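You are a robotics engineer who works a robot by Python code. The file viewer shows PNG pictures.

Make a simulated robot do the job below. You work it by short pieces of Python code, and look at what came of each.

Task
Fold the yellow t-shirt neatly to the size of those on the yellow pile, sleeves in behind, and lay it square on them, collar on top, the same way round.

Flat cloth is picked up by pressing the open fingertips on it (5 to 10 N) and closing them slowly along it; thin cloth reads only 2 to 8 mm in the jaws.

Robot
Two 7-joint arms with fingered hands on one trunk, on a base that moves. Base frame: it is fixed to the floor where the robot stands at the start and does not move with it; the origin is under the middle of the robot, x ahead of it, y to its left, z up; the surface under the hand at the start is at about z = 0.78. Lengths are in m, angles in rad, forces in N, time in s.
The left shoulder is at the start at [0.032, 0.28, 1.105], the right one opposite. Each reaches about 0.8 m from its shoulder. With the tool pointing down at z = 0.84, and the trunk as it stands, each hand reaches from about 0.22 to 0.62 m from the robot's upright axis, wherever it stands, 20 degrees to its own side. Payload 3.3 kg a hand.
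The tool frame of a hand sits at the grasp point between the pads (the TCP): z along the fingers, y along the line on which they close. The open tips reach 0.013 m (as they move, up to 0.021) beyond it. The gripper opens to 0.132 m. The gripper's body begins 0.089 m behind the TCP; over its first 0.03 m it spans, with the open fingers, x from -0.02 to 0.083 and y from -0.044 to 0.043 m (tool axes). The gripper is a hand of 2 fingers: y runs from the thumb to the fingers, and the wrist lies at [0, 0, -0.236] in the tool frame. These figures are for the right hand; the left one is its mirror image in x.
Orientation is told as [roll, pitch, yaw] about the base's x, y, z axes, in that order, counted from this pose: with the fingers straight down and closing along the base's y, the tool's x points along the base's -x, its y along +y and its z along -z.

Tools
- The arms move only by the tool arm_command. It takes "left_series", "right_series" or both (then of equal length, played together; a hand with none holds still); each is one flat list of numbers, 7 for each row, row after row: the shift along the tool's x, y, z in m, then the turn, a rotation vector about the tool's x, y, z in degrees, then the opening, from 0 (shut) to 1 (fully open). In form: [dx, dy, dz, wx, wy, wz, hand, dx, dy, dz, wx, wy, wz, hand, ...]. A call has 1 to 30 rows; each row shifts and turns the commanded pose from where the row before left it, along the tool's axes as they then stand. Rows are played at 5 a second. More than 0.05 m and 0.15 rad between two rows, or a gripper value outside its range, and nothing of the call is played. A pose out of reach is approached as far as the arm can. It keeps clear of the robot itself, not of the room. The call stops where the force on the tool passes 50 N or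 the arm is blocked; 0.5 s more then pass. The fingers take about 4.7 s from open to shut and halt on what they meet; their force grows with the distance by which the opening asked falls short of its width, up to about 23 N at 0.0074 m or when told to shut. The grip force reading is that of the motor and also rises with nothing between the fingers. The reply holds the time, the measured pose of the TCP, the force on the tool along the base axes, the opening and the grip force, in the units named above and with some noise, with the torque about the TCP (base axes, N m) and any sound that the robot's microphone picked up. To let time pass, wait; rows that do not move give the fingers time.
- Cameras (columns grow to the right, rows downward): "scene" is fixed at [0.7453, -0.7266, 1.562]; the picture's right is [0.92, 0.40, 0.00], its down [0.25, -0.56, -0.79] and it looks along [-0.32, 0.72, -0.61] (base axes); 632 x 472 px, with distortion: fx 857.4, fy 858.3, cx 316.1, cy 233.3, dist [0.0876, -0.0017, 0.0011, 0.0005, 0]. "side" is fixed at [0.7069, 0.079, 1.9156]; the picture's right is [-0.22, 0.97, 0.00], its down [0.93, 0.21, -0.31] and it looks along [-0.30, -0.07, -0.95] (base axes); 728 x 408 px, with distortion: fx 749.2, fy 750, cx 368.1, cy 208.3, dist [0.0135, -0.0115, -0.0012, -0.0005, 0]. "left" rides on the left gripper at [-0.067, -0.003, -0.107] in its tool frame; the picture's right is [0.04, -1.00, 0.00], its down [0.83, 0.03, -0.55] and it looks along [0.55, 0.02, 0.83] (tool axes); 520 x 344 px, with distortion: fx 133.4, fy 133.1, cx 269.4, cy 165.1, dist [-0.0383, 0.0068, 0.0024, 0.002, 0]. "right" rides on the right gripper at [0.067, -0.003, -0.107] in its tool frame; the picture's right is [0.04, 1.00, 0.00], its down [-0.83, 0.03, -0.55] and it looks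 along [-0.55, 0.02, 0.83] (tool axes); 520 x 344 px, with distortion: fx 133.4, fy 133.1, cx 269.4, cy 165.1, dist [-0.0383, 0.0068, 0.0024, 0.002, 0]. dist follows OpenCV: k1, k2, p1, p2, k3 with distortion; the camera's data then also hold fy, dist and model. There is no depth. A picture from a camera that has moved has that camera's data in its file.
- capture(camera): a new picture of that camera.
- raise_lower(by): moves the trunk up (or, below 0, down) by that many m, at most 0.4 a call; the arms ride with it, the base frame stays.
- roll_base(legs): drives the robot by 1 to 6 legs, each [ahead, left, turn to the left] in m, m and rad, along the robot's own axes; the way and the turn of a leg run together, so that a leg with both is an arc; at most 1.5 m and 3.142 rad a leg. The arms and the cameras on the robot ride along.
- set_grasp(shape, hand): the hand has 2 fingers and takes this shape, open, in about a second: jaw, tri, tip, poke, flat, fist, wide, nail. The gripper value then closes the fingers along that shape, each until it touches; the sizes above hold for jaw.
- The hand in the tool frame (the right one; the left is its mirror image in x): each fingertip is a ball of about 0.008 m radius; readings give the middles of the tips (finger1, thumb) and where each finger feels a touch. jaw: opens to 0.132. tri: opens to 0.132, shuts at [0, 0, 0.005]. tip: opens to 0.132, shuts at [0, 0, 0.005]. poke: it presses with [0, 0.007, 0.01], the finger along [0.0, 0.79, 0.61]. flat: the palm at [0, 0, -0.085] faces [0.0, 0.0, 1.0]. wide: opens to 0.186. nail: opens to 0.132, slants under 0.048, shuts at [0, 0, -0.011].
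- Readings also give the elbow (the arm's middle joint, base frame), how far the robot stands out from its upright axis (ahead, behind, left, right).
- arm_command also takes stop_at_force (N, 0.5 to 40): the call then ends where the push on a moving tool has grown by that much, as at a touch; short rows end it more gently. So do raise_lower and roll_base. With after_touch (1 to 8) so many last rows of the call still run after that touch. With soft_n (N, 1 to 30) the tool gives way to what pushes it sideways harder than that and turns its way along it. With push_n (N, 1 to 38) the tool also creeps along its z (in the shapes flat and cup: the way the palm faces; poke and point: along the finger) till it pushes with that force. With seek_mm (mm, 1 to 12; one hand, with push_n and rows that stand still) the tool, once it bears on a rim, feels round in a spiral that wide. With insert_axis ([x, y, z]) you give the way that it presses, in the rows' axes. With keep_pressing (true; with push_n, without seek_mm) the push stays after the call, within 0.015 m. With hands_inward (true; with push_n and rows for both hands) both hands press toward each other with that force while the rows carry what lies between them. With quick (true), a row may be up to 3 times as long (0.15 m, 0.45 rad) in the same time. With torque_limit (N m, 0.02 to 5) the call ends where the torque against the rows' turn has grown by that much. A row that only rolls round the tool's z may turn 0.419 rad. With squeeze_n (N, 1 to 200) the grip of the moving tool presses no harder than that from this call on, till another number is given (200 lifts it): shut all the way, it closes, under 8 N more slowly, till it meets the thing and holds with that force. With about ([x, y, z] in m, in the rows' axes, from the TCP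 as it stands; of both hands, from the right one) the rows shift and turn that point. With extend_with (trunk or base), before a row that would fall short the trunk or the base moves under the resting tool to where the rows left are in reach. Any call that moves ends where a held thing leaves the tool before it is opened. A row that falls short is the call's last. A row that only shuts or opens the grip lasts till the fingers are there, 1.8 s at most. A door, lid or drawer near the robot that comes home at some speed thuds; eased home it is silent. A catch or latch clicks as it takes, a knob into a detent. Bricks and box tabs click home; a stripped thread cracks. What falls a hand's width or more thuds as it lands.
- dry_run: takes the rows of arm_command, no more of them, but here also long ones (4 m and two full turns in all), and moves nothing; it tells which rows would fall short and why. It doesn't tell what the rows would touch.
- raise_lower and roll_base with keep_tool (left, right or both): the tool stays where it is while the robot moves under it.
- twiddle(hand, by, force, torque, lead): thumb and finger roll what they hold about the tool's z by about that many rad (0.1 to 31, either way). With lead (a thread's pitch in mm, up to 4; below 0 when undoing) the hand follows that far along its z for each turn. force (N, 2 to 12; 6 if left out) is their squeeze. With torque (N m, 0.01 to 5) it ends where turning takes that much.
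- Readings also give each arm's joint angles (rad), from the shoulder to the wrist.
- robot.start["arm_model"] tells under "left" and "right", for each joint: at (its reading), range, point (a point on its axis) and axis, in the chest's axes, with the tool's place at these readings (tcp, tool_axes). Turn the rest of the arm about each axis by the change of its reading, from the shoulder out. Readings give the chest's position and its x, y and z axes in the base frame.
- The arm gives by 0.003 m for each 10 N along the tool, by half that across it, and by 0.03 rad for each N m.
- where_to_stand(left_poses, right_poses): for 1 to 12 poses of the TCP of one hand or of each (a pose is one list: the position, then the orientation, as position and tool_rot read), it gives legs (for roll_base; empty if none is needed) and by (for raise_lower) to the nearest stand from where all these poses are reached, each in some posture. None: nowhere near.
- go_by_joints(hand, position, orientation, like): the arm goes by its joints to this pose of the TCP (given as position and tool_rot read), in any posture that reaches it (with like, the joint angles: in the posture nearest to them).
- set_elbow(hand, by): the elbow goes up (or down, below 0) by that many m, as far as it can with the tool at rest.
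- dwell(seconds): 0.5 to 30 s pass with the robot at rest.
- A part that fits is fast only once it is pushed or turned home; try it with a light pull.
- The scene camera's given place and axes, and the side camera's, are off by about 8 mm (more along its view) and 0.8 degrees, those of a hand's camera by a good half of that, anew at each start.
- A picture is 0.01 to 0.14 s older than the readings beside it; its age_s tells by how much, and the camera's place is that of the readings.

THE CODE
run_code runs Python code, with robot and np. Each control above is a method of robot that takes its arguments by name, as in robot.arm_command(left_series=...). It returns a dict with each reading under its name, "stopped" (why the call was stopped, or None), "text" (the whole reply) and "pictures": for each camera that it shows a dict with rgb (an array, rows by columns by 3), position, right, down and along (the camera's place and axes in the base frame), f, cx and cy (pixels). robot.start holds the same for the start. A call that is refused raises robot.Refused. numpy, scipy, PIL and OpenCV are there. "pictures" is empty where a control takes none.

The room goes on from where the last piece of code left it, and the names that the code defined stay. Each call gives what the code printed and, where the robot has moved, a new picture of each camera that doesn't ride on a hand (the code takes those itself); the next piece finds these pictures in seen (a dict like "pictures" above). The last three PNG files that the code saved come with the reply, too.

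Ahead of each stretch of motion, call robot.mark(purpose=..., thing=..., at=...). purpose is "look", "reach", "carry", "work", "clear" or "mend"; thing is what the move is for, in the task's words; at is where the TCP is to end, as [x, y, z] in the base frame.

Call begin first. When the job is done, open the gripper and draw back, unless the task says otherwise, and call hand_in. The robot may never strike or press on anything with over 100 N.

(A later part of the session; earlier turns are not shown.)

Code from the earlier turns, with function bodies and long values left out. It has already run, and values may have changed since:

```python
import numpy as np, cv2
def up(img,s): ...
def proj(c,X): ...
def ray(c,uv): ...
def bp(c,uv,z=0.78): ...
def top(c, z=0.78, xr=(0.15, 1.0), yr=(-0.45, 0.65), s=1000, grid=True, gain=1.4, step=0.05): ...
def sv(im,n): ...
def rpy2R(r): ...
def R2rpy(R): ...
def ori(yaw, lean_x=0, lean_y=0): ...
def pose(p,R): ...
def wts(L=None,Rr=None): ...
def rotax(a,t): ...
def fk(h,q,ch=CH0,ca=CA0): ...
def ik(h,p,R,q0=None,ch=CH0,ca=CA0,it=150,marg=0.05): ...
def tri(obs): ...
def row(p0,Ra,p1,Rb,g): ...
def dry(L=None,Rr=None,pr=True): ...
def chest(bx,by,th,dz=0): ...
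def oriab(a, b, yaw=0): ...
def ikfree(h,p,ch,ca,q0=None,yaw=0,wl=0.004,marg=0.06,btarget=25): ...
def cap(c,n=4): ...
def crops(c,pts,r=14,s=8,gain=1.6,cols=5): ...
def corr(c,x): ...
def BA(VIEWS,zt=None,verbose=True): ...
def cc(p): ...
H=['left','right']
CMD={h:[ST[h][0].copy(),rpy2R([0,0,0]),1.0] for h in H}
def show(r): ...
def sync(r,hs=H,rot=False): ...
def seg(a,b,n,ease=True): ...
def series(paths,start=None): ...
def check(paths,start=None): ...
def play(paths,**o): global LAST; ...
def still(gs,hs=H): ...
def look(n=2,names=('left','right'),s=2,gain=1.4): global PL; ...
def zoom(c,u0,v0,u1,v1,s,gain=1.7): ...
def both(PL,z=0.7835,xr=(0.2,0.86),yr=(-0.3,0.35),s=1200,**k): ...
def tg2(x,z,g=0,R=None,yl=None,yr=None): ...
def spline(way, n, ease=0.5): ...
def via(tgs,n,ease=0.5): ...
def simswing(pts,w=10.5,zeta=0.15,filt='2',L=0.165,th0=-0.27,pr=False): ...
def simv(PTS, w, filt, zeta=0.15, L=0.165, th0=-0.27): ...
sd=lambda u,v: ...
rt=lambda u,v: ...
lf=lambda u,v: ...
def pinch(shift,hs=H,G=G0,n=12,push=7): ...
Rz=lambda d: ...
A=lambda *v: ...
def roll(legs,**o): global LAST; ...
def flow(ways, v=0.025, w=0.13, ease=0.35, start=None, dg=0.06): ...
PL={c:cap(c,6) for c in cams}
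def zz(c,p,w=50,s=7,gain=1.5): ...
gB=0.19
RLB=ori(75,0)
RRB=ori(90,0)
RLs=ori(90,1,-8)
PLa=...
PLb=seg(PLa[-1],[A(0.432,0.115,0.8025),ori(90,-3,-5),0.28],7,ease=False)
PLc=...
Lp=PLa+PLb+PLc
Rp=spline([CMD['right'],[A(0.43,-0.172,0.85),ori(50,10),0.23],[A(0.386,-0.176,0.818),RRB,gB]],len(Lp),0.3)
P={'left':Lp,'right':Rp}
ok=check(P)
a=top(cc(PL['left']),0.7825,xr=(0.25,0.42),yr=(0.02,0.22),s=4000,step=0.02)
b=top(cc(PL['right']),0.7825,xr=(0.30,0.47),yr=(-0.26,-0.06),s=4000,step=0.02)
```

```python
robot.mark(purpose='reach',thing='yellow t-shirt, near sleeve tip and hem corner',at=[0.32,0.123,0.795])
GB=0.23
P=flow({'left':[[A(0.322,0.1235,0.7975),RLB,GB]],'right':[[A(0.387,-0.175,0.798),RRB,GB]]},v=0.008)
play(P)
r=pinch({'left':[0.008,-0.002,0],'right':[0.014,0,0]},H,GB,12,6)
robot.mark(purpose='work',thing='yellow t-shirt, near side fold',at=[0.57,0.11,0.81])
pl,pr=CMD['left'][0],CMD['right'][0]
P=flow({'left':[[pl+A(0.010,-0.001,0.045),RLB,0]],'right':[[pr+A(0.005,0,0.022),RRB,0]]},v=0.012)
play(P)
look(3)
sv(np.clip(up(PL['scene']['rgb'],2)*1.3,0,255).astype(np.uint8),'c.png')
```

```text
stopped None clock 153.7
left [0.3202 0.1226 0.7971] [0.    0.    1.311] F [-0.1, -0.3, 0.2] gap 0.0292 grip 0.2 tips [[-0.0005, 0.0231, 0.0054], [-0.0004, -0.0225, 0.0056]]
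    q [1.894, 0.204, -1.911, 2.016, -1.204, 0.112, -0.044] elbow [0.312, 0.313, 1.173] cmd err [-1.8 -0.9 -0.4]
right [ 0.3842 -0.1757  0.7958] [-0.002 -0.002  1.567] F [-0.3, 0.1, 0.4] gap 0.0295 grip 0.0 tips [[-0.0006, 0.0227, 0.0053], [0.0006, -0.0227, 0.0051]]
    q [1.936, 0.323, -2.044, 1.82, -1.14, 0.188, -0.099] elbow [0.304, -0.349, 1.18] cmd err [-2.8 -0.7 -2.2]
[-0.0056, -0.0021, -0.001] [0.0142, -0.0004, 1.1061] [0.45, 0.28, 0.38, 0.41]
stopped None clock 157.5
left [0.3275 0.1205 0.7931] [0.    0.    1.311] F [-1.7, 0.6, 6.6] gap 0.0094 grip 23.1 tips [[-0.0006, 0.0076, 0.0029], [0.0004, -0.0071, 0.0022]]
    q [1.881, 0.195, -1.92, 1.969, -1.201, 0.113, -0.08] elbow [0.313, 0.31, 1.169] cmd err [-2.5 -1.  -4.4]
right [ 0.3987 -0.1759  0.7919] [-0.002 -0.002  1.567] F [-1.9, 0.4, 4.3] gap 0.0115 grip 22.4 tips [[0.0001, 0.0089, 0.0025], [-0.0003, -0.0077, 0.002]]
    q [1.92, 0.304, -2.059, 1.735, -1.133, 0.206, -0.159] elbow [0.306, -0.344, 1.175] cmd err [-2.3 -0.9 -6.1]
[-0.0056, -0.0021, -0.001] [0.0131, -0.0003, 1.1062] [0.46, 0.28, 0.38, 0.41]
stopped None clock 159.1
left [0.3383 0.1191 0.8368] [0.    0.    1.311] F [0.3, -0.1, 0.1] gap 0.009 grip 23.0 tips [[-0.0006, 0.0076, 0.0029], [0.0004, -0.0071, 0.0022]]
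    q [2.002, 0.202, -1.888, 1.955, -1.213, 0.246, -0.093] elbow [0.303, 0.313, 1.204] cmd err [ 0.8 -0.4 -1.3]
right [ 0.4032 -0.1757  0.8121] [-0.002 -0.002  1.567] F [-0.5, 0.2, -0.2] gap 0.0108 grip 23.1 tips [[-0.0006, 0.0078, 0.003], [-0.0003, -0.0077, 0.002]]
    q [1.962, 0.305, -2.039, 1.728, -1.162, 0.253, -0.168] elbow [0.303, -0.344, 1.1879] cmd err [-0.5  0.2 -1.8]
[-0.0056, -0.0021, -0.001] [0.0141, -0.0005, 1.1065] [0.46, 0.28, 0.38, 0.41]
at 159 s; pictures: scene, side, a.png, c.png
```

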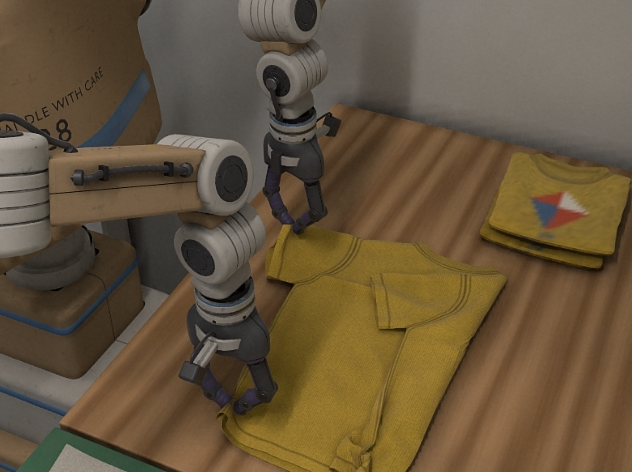

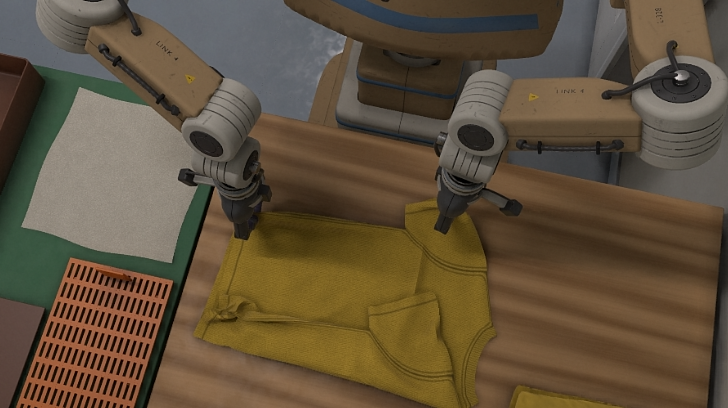

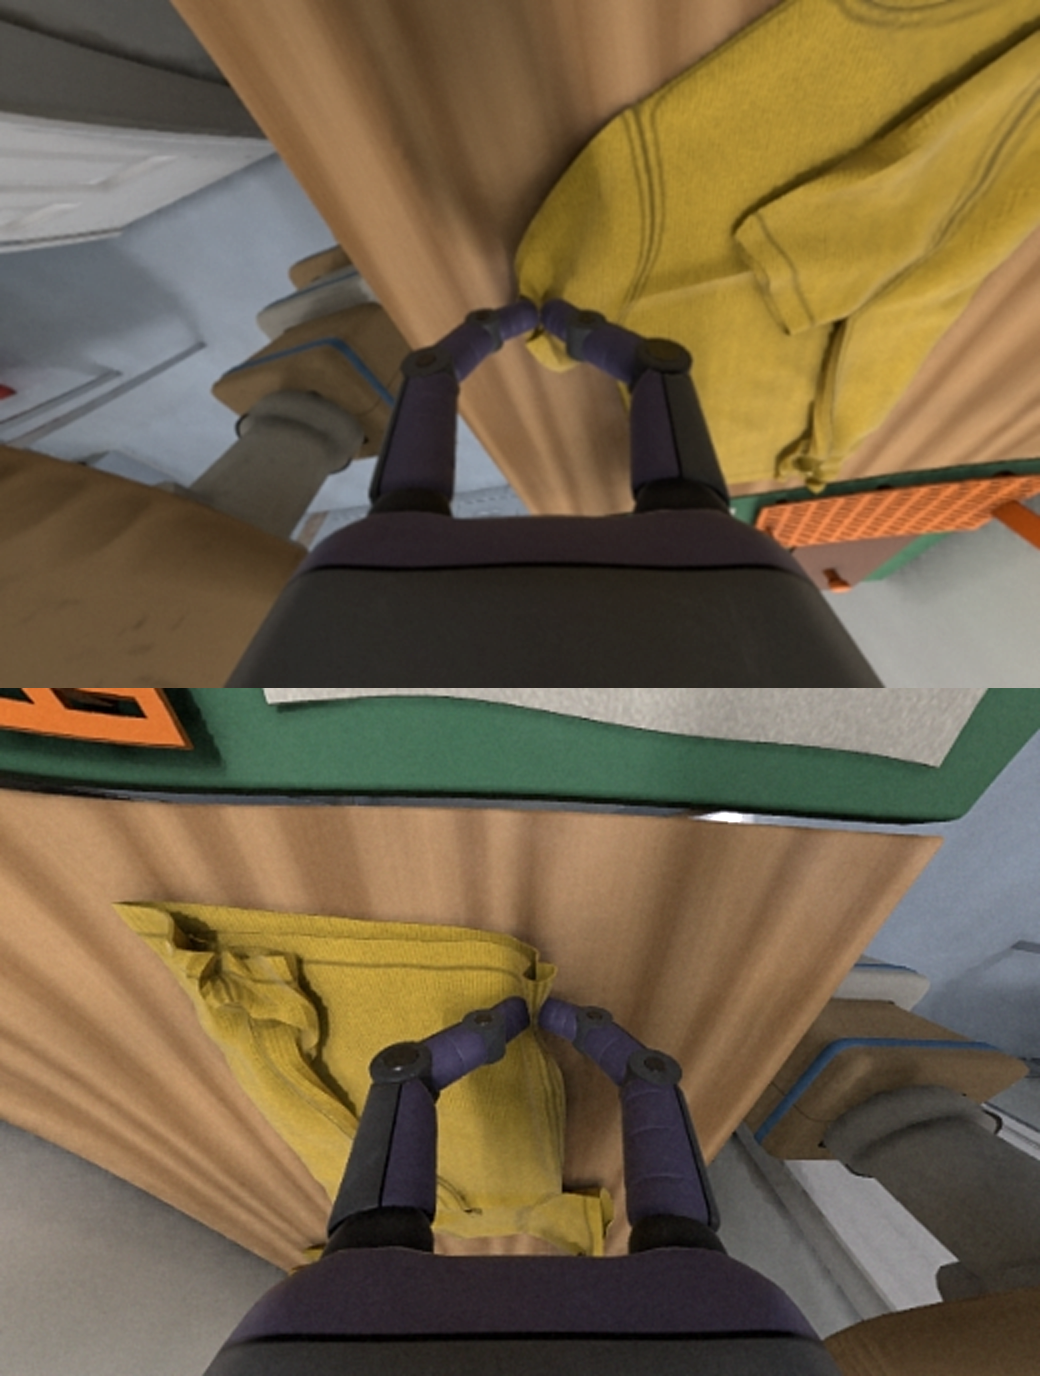

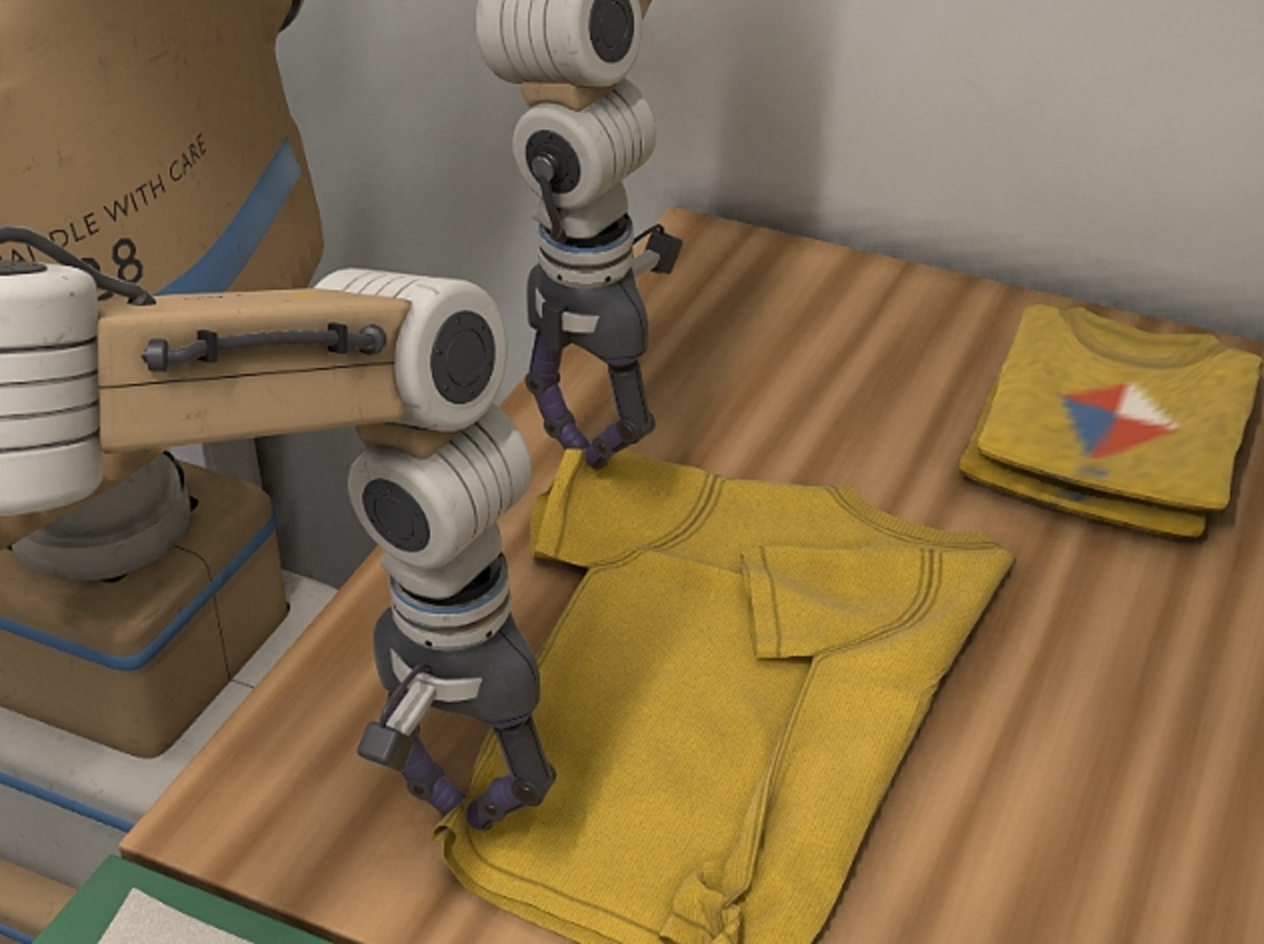

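```python
sv(both(PL,xr=(0.28,0.68),yr=(-0.25,0.25),s=1650,step=0.02),'b.png')
print(CMD['left'][0],CMD['right'][0])
```

```text
[0.3375 0.1195 0.8381] [ 0.4037 -0.1759  0.8139]
at 159 s; pictures: b.png
```

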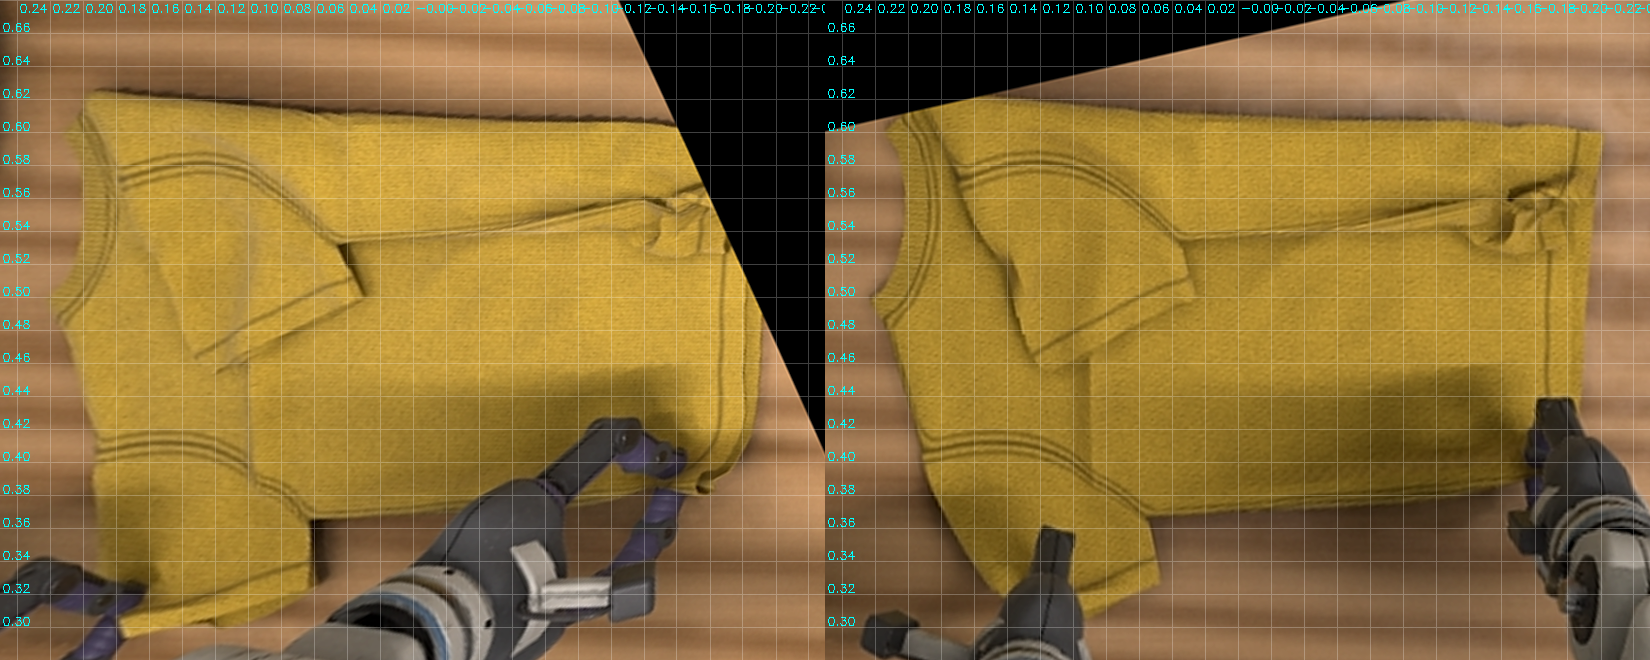

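```python
W={'left':[[A(0.375,0.118,0.872),ori(79,0),0],[A(0.435,0.114,0.893),ori(85,2),0],[A(0.50,0.110,0.878),ori(92,7),0],[A(0.551,0.107,0.832),ori(97,13),0]],
   'right':[[A(0.413,-0.1765,0.822),ori(90,-3),0],[A(0.430,-0.1775,0.829),ori(90,-6),0],[A(0.449,-0.1785,0.825),ori(90,-9),0],[A(0.463,-0.179,0.812),ori(90,-10),0]]}
P=flow(W,v=0.017)
if check(P):
    play(P)
    look(3)
    sv(both(PL,z=0.785,xr=(0.36,0.68),yr=(-0.25,0.25),s=1650,step=0.02),'b.png')
    sv(np.clip(up(PL['scene']['rgb'],2)*1.3,0,255).astype(np.uint8),'c.png')
```

```text
left_series 18 max step 0.0167 0.037
right_series 18 max step 0.0049 0.014
every row is in reach
stopped None clock 164.1
left [0.5525 0.1071 0.8313] [-0.227  0.031  1.689] F [0.0, -0.3, 0.1] gap 0.0086 grip 23.1 tips [[-0.0006, 0.0076, 0.0029], [0.0004, -0.0071, 0.0022]]
    q [1.904, -0.099, -2.183, 0.944, -1.066, 0.382, -0.318] elbow [0.31, 0.228, 1.169] cmd err [ 1.5  0.1 -0.7]
right [ 0.463  -0.1793  0.8099] [ 0.169 -0.002  1.571] F [-0.5, 0.3, -0.1] gap 0.0108 grip 22.9 tips [[-0.0006, 0.0078, 0.003], [-0.0003, -0.0077, 0.002]]
    q [1.895, 0.028, -2.269, 1.016, -1.206, 0.719, -0.606] elbow [0.316, -0.267, 1.165] cmd err [ 0.  -0.3 -2.1]
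[-0.0056, -0.0021, -0.001] [0.0151, -0.0005, 1.1062] [0.6, 0.28, 0.34, 0.35]
at 164 s; pictures: scene, side, a.png, b.png, c.png
```

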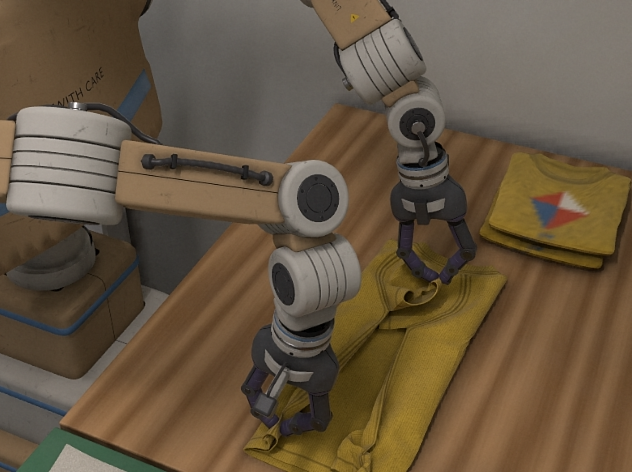

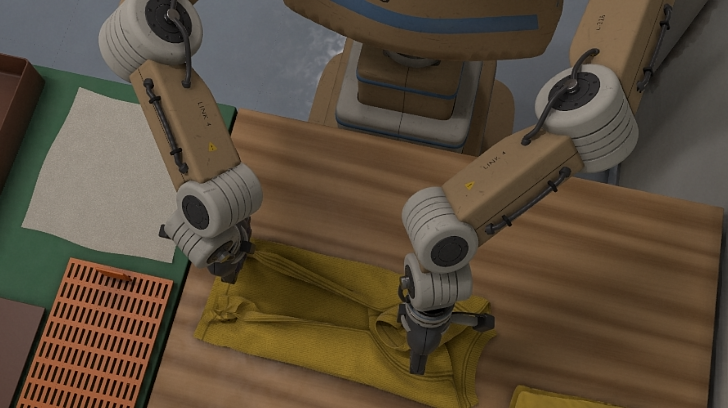

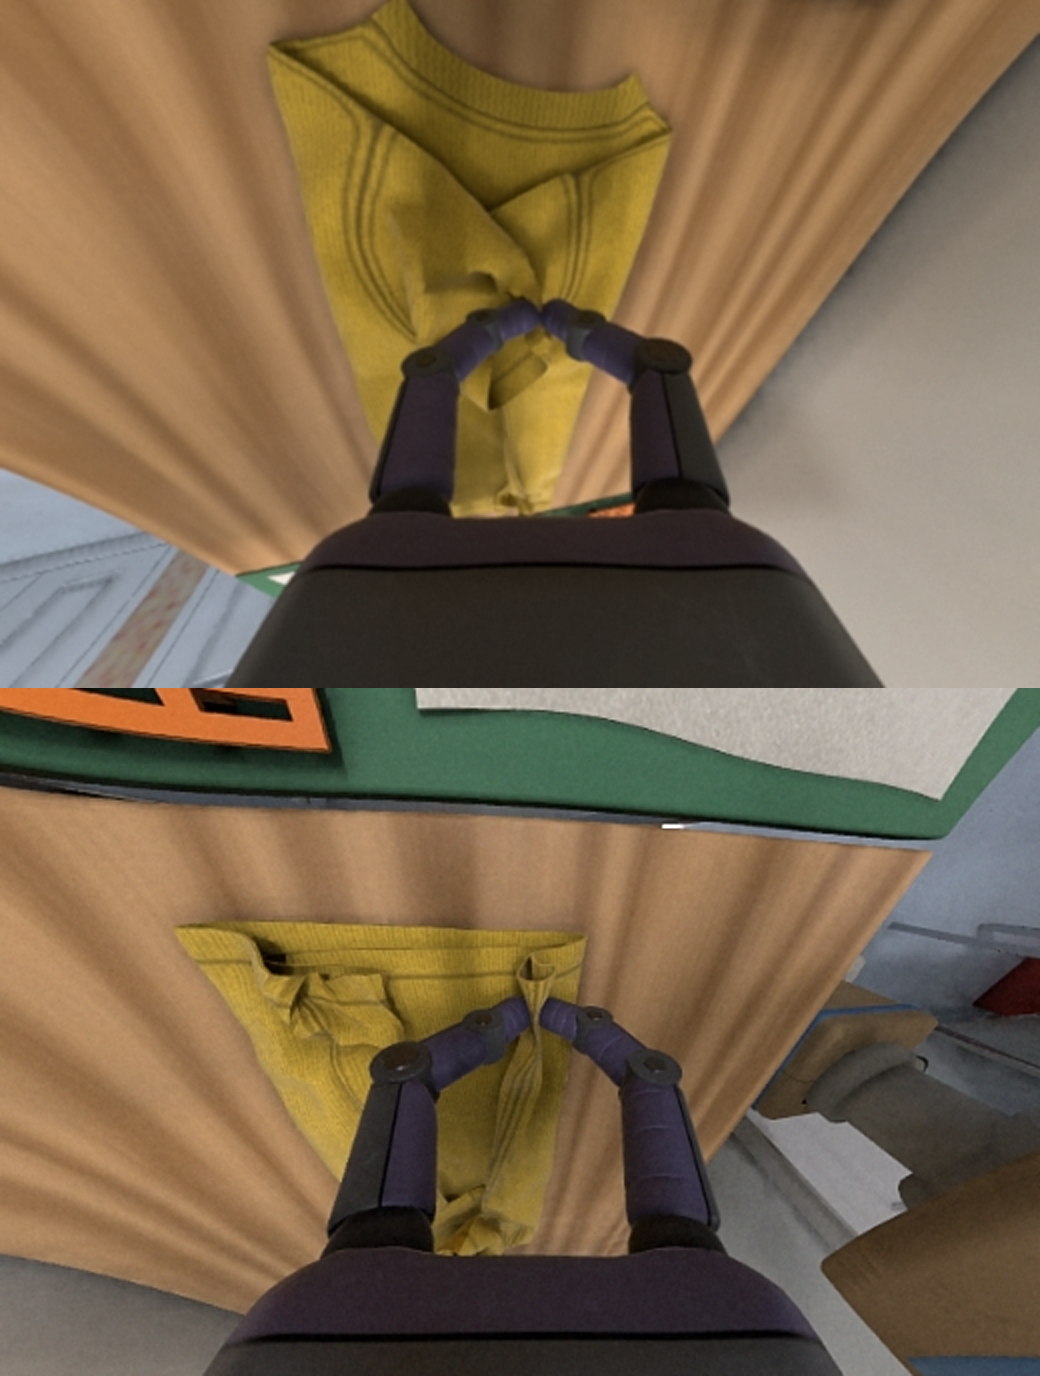

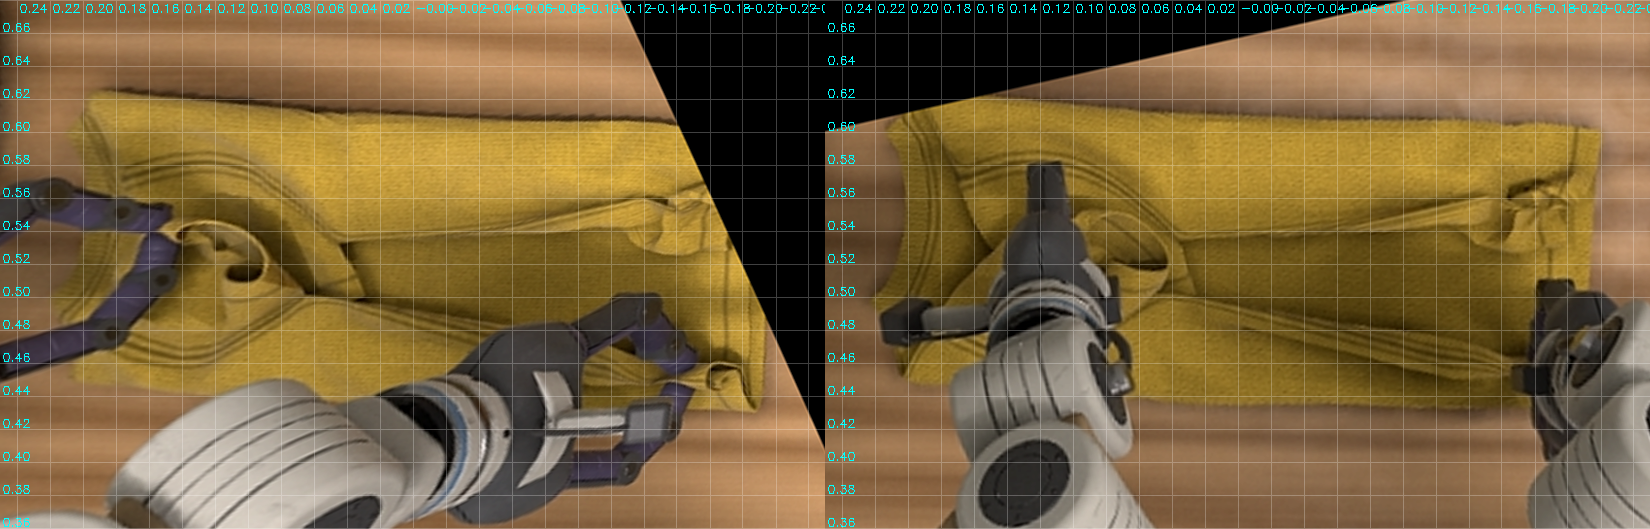

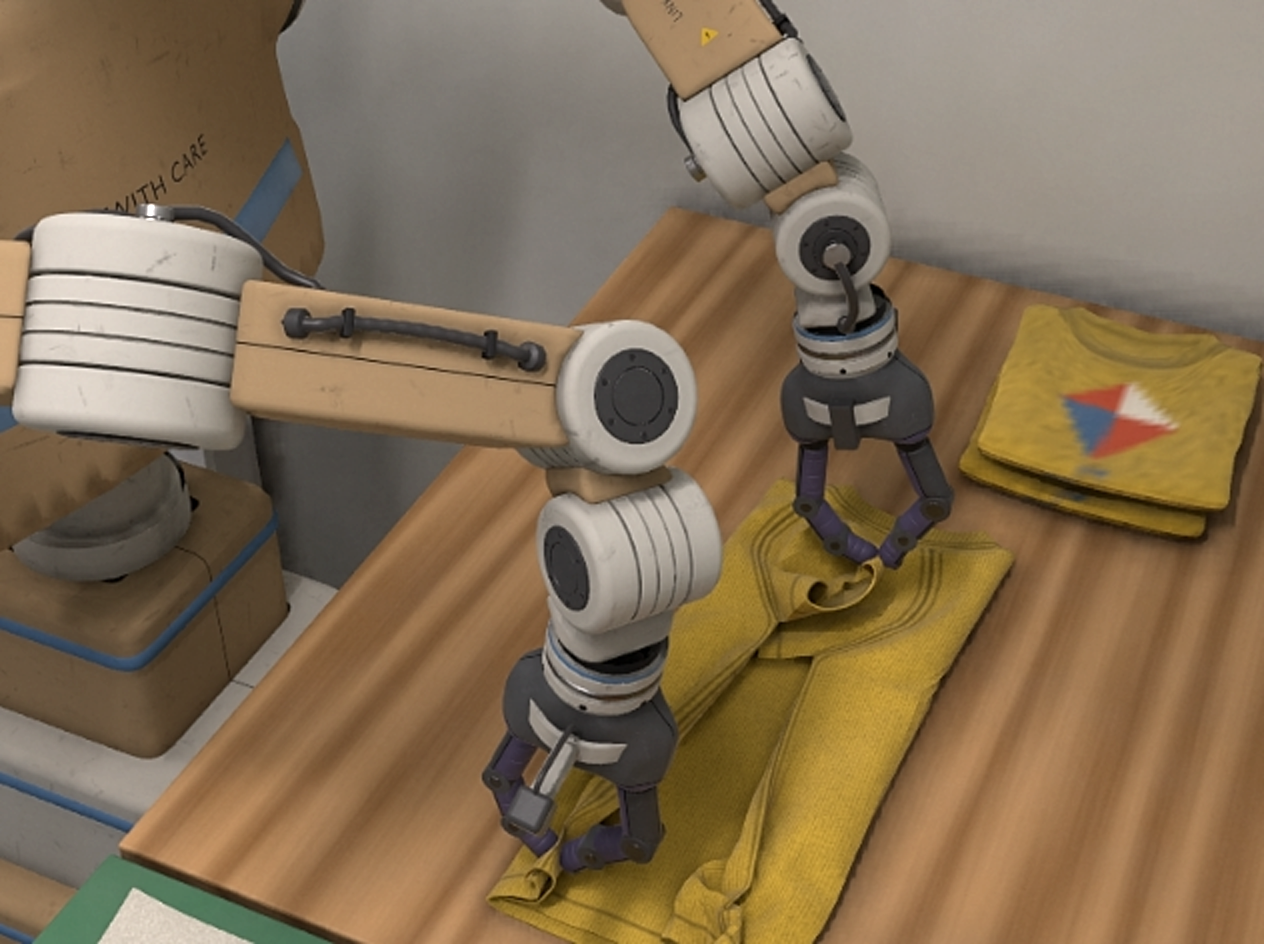

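```python
P=flow({'left':[[A(0.561,0.106,0.811),ori(97,15),0]],'right':[[A(0.467,-0.179,0.8045),ori(90,-8),0]]},v=0.009)
st={h:P[h][-1] for h in H}
Q={'left':[[A(0.561+0.0035*i,0.106,0.811),ori(97,15+0.5*i),0.055*i] for i in (1,2,3,4)],'right':[[A(0.467+0.003*i,-0.179,0.8045),ori(90,-8+4*i),0.045*i] for i in (1,2,3,4)]}
P={h:P[h]+Q[h] for h in H}
if check(P):
    play(P)
    look(3)
    sv(both(PL,z=0.785,xr=(0.36,0.68),yr=(-0.25,0.25),s=1650,step=0.02),'b.png')
    sv(np.clip(up(PL['scene']['rgb'][200:472,200:560],4)*1.3,0,255).astype(np.uint8),'c.png')
```

```text
left_series 8 max step 0.0066 0.01
right_series 8 max step 0.003 0.07
every row is in reach
stopped None clock 167.1
left [0.5761 0.1063 0.8101] [-0.293  0.038  1.686] F [0.1, 0.0, 0.0] gap 0.0292 grip 0.0 tips [[0.0003, 0.0217, 0.0049], [-0.0003, -0.0235, 0.0056]]
    q [1.834, -0.129, -2.224, 0.857, -0.998, 0.326, -0.335] elbow [0.313, 0.22, 1.148] cmd err [ 1.1  0.3 -0.9]
right [ 0.4787 -0.1795  0.802 ] [-0.141 -0.002  1.571] F [-0.7, 0.1, 0.0] gap 0.0248 grip 0.1 tips [[-0.0003, 0.0196, 0.0054], [-0.0001, -0.022, 0.0051]]
    q [1.922, 0.248, -2.096, 1.491, -1.093, 0.18, -0.323] elbow [0.31, -0.328, 1.176] cmd err [-0.3 -0.5 -2.5]
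[-0.0056, -0.0021, -0.001] [0.015, -0.0007, 1.1062] [0.63, 0.28, 0.34, 0.4]
at 167 s; pictures: scene, side, a.png, b.png, c.png
```

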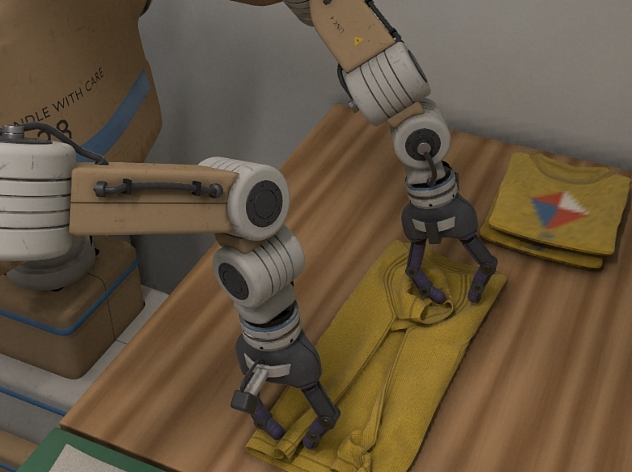

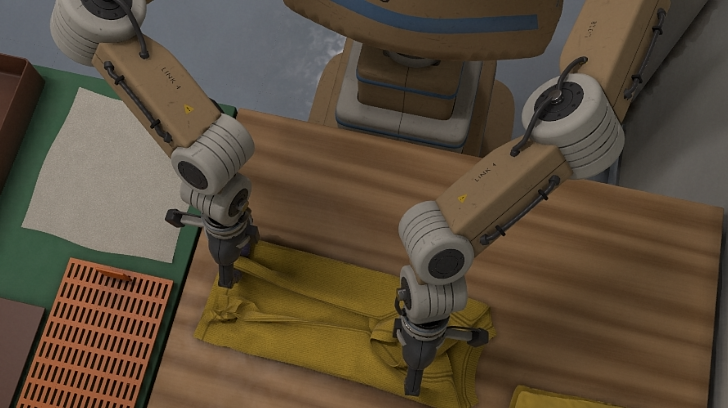

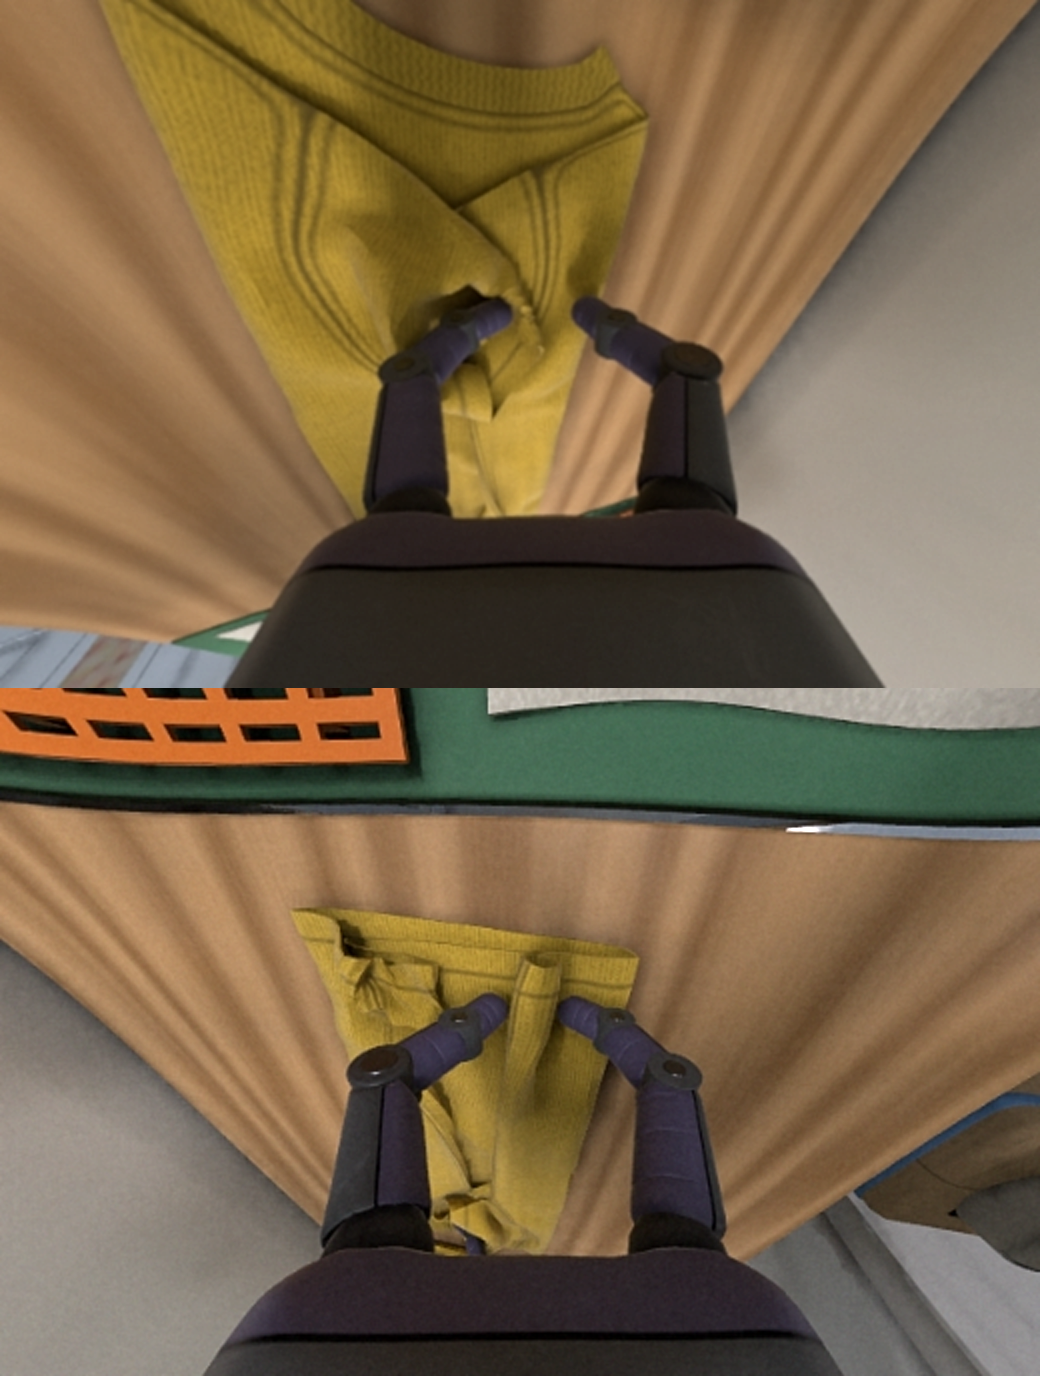

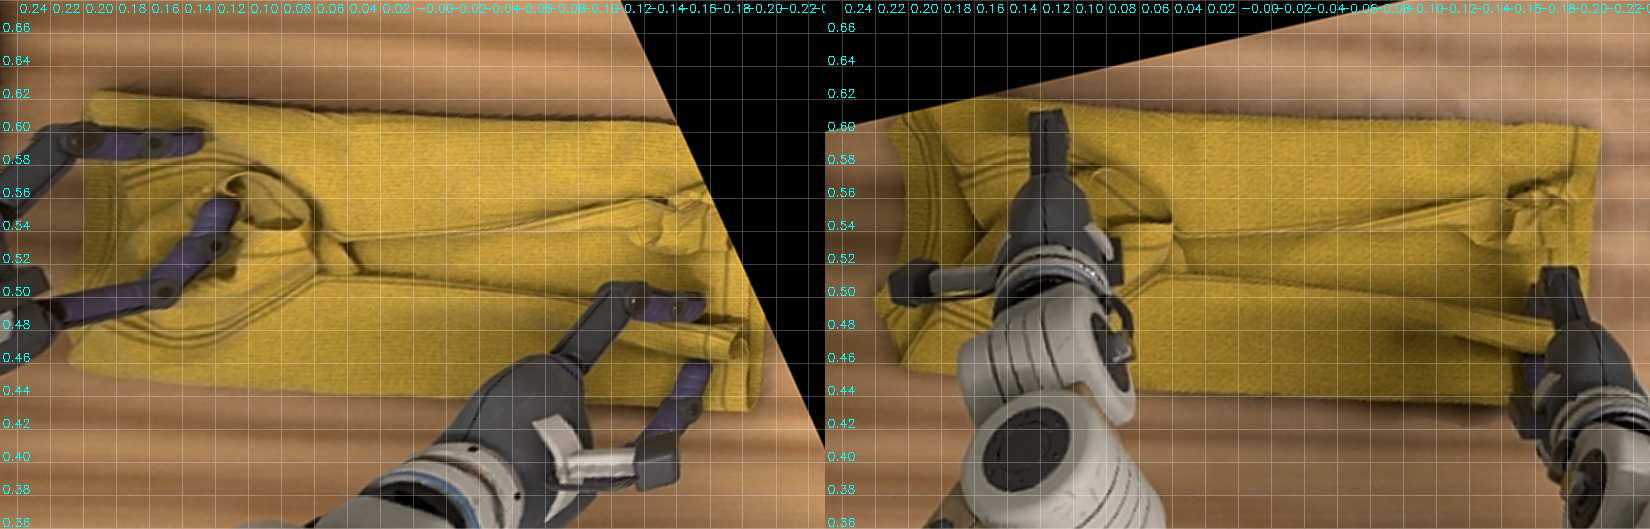

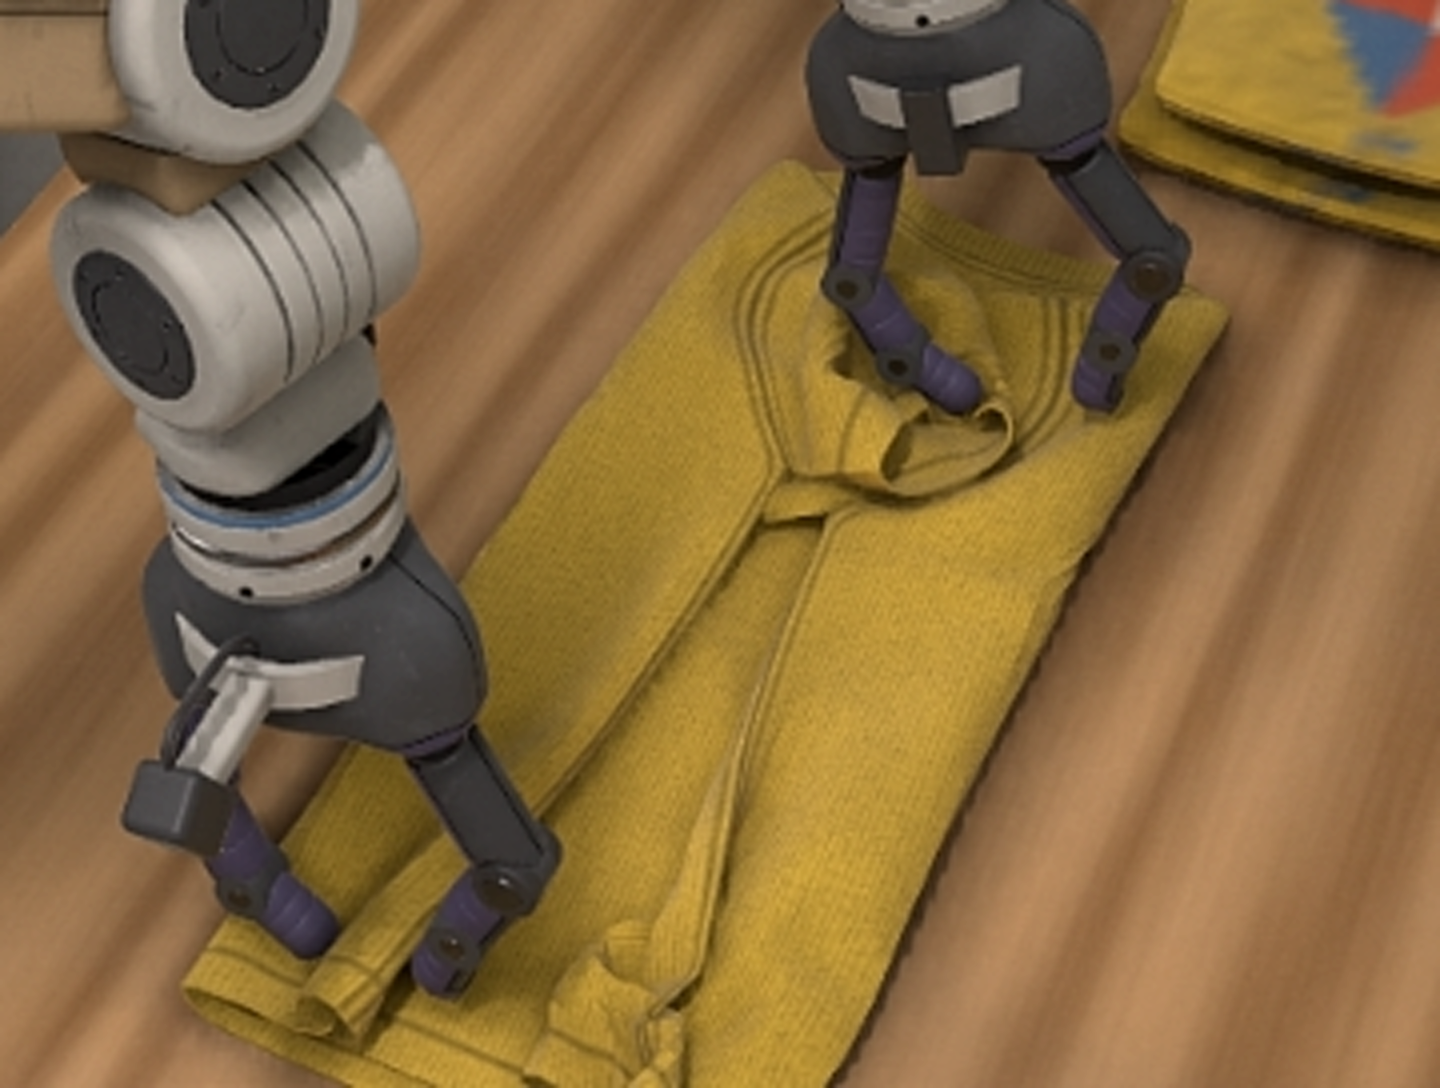

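```python
robot.mark(purpose='work',thing='yellow t-shirt, smooth the near sleeve and hem',at=[0.625,0.098,0.815])
W={'left':[[A(0.600,0.102,0.8135),ori(97,22),0.22],[A(0.624,0.098,0.8155),ori(97,27),0.22],[A(0.626,0.101,0.835),ori(92,29),0.22],[A(0.612,0.115,0.865),ori(80,27),0.22]],
   'right':[[A(0.497,-0.179,0.8075),ori(90,13),0.15],[A(0.516,-0.179,0.8085),ori(90,17),0.12],[A(0.516,-0.172,0.83),ori(85,17),0.14],[A(0.505,-0.15,0.865),ori(72,16),0.18]]}
P=flow(W,v=0.012)
if check(P):
    play(P)
    look(3)
    sv(both(PL,z=0.785,xr=(0.36,0.68),yr=(-0.25,0.25),s=1650,step=0.02),'b.png')
    sv(np.clip(up(PL['scene']['rgb'][200:472,200:560],4)*1.3,0,255).astype(np.uint8),'c.png')
```

```text
left_series 12 max step 0.0124 0.052
right_series 12 max step 0.0139 0.055
every row is in reach
stopped None clock 169.9
left [0.6125 0.1154 0.8639] [-0.464 -0.077  1.416] F [0.3, -0.3, 0.1] gap 0.0292 grip 0.0 tips [[0.0003, 0.0217, 0.0049], [-0.0003, -0.0235, 0.0056]]
    q [1.936, -0.065, -2.197, 0.969, -0.958, 0.188, -0.597] elbow [0.31, 0.238, 1.178] cmd err [ 0.5  0.4 -1.1]
right [ 0.5042 -0.1495  0.8629] [-0.265 -0.087  1.269] F [-0.3, 0.4, -0.2] gap 0.0238 grip 0.1 tips [[-0.0003, 0.0196, 0.0054], [0.0001, -0.02, 0.0056]]
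    q [1.995, 0.206, -1.967, 1.487, -1.197, 0.112, 0.028] elbow [0.304, -0.315, 1.2] cmd err [-0.8  0.5 -2.1]
[-0.0056, -0.0021, -0.001] [0.0149, -0.0003, 1.1061] [0.66, 0.28, 0.34, 0.38]
at 170 s; pictures: scene, side, a.png, b.png, c.png
```

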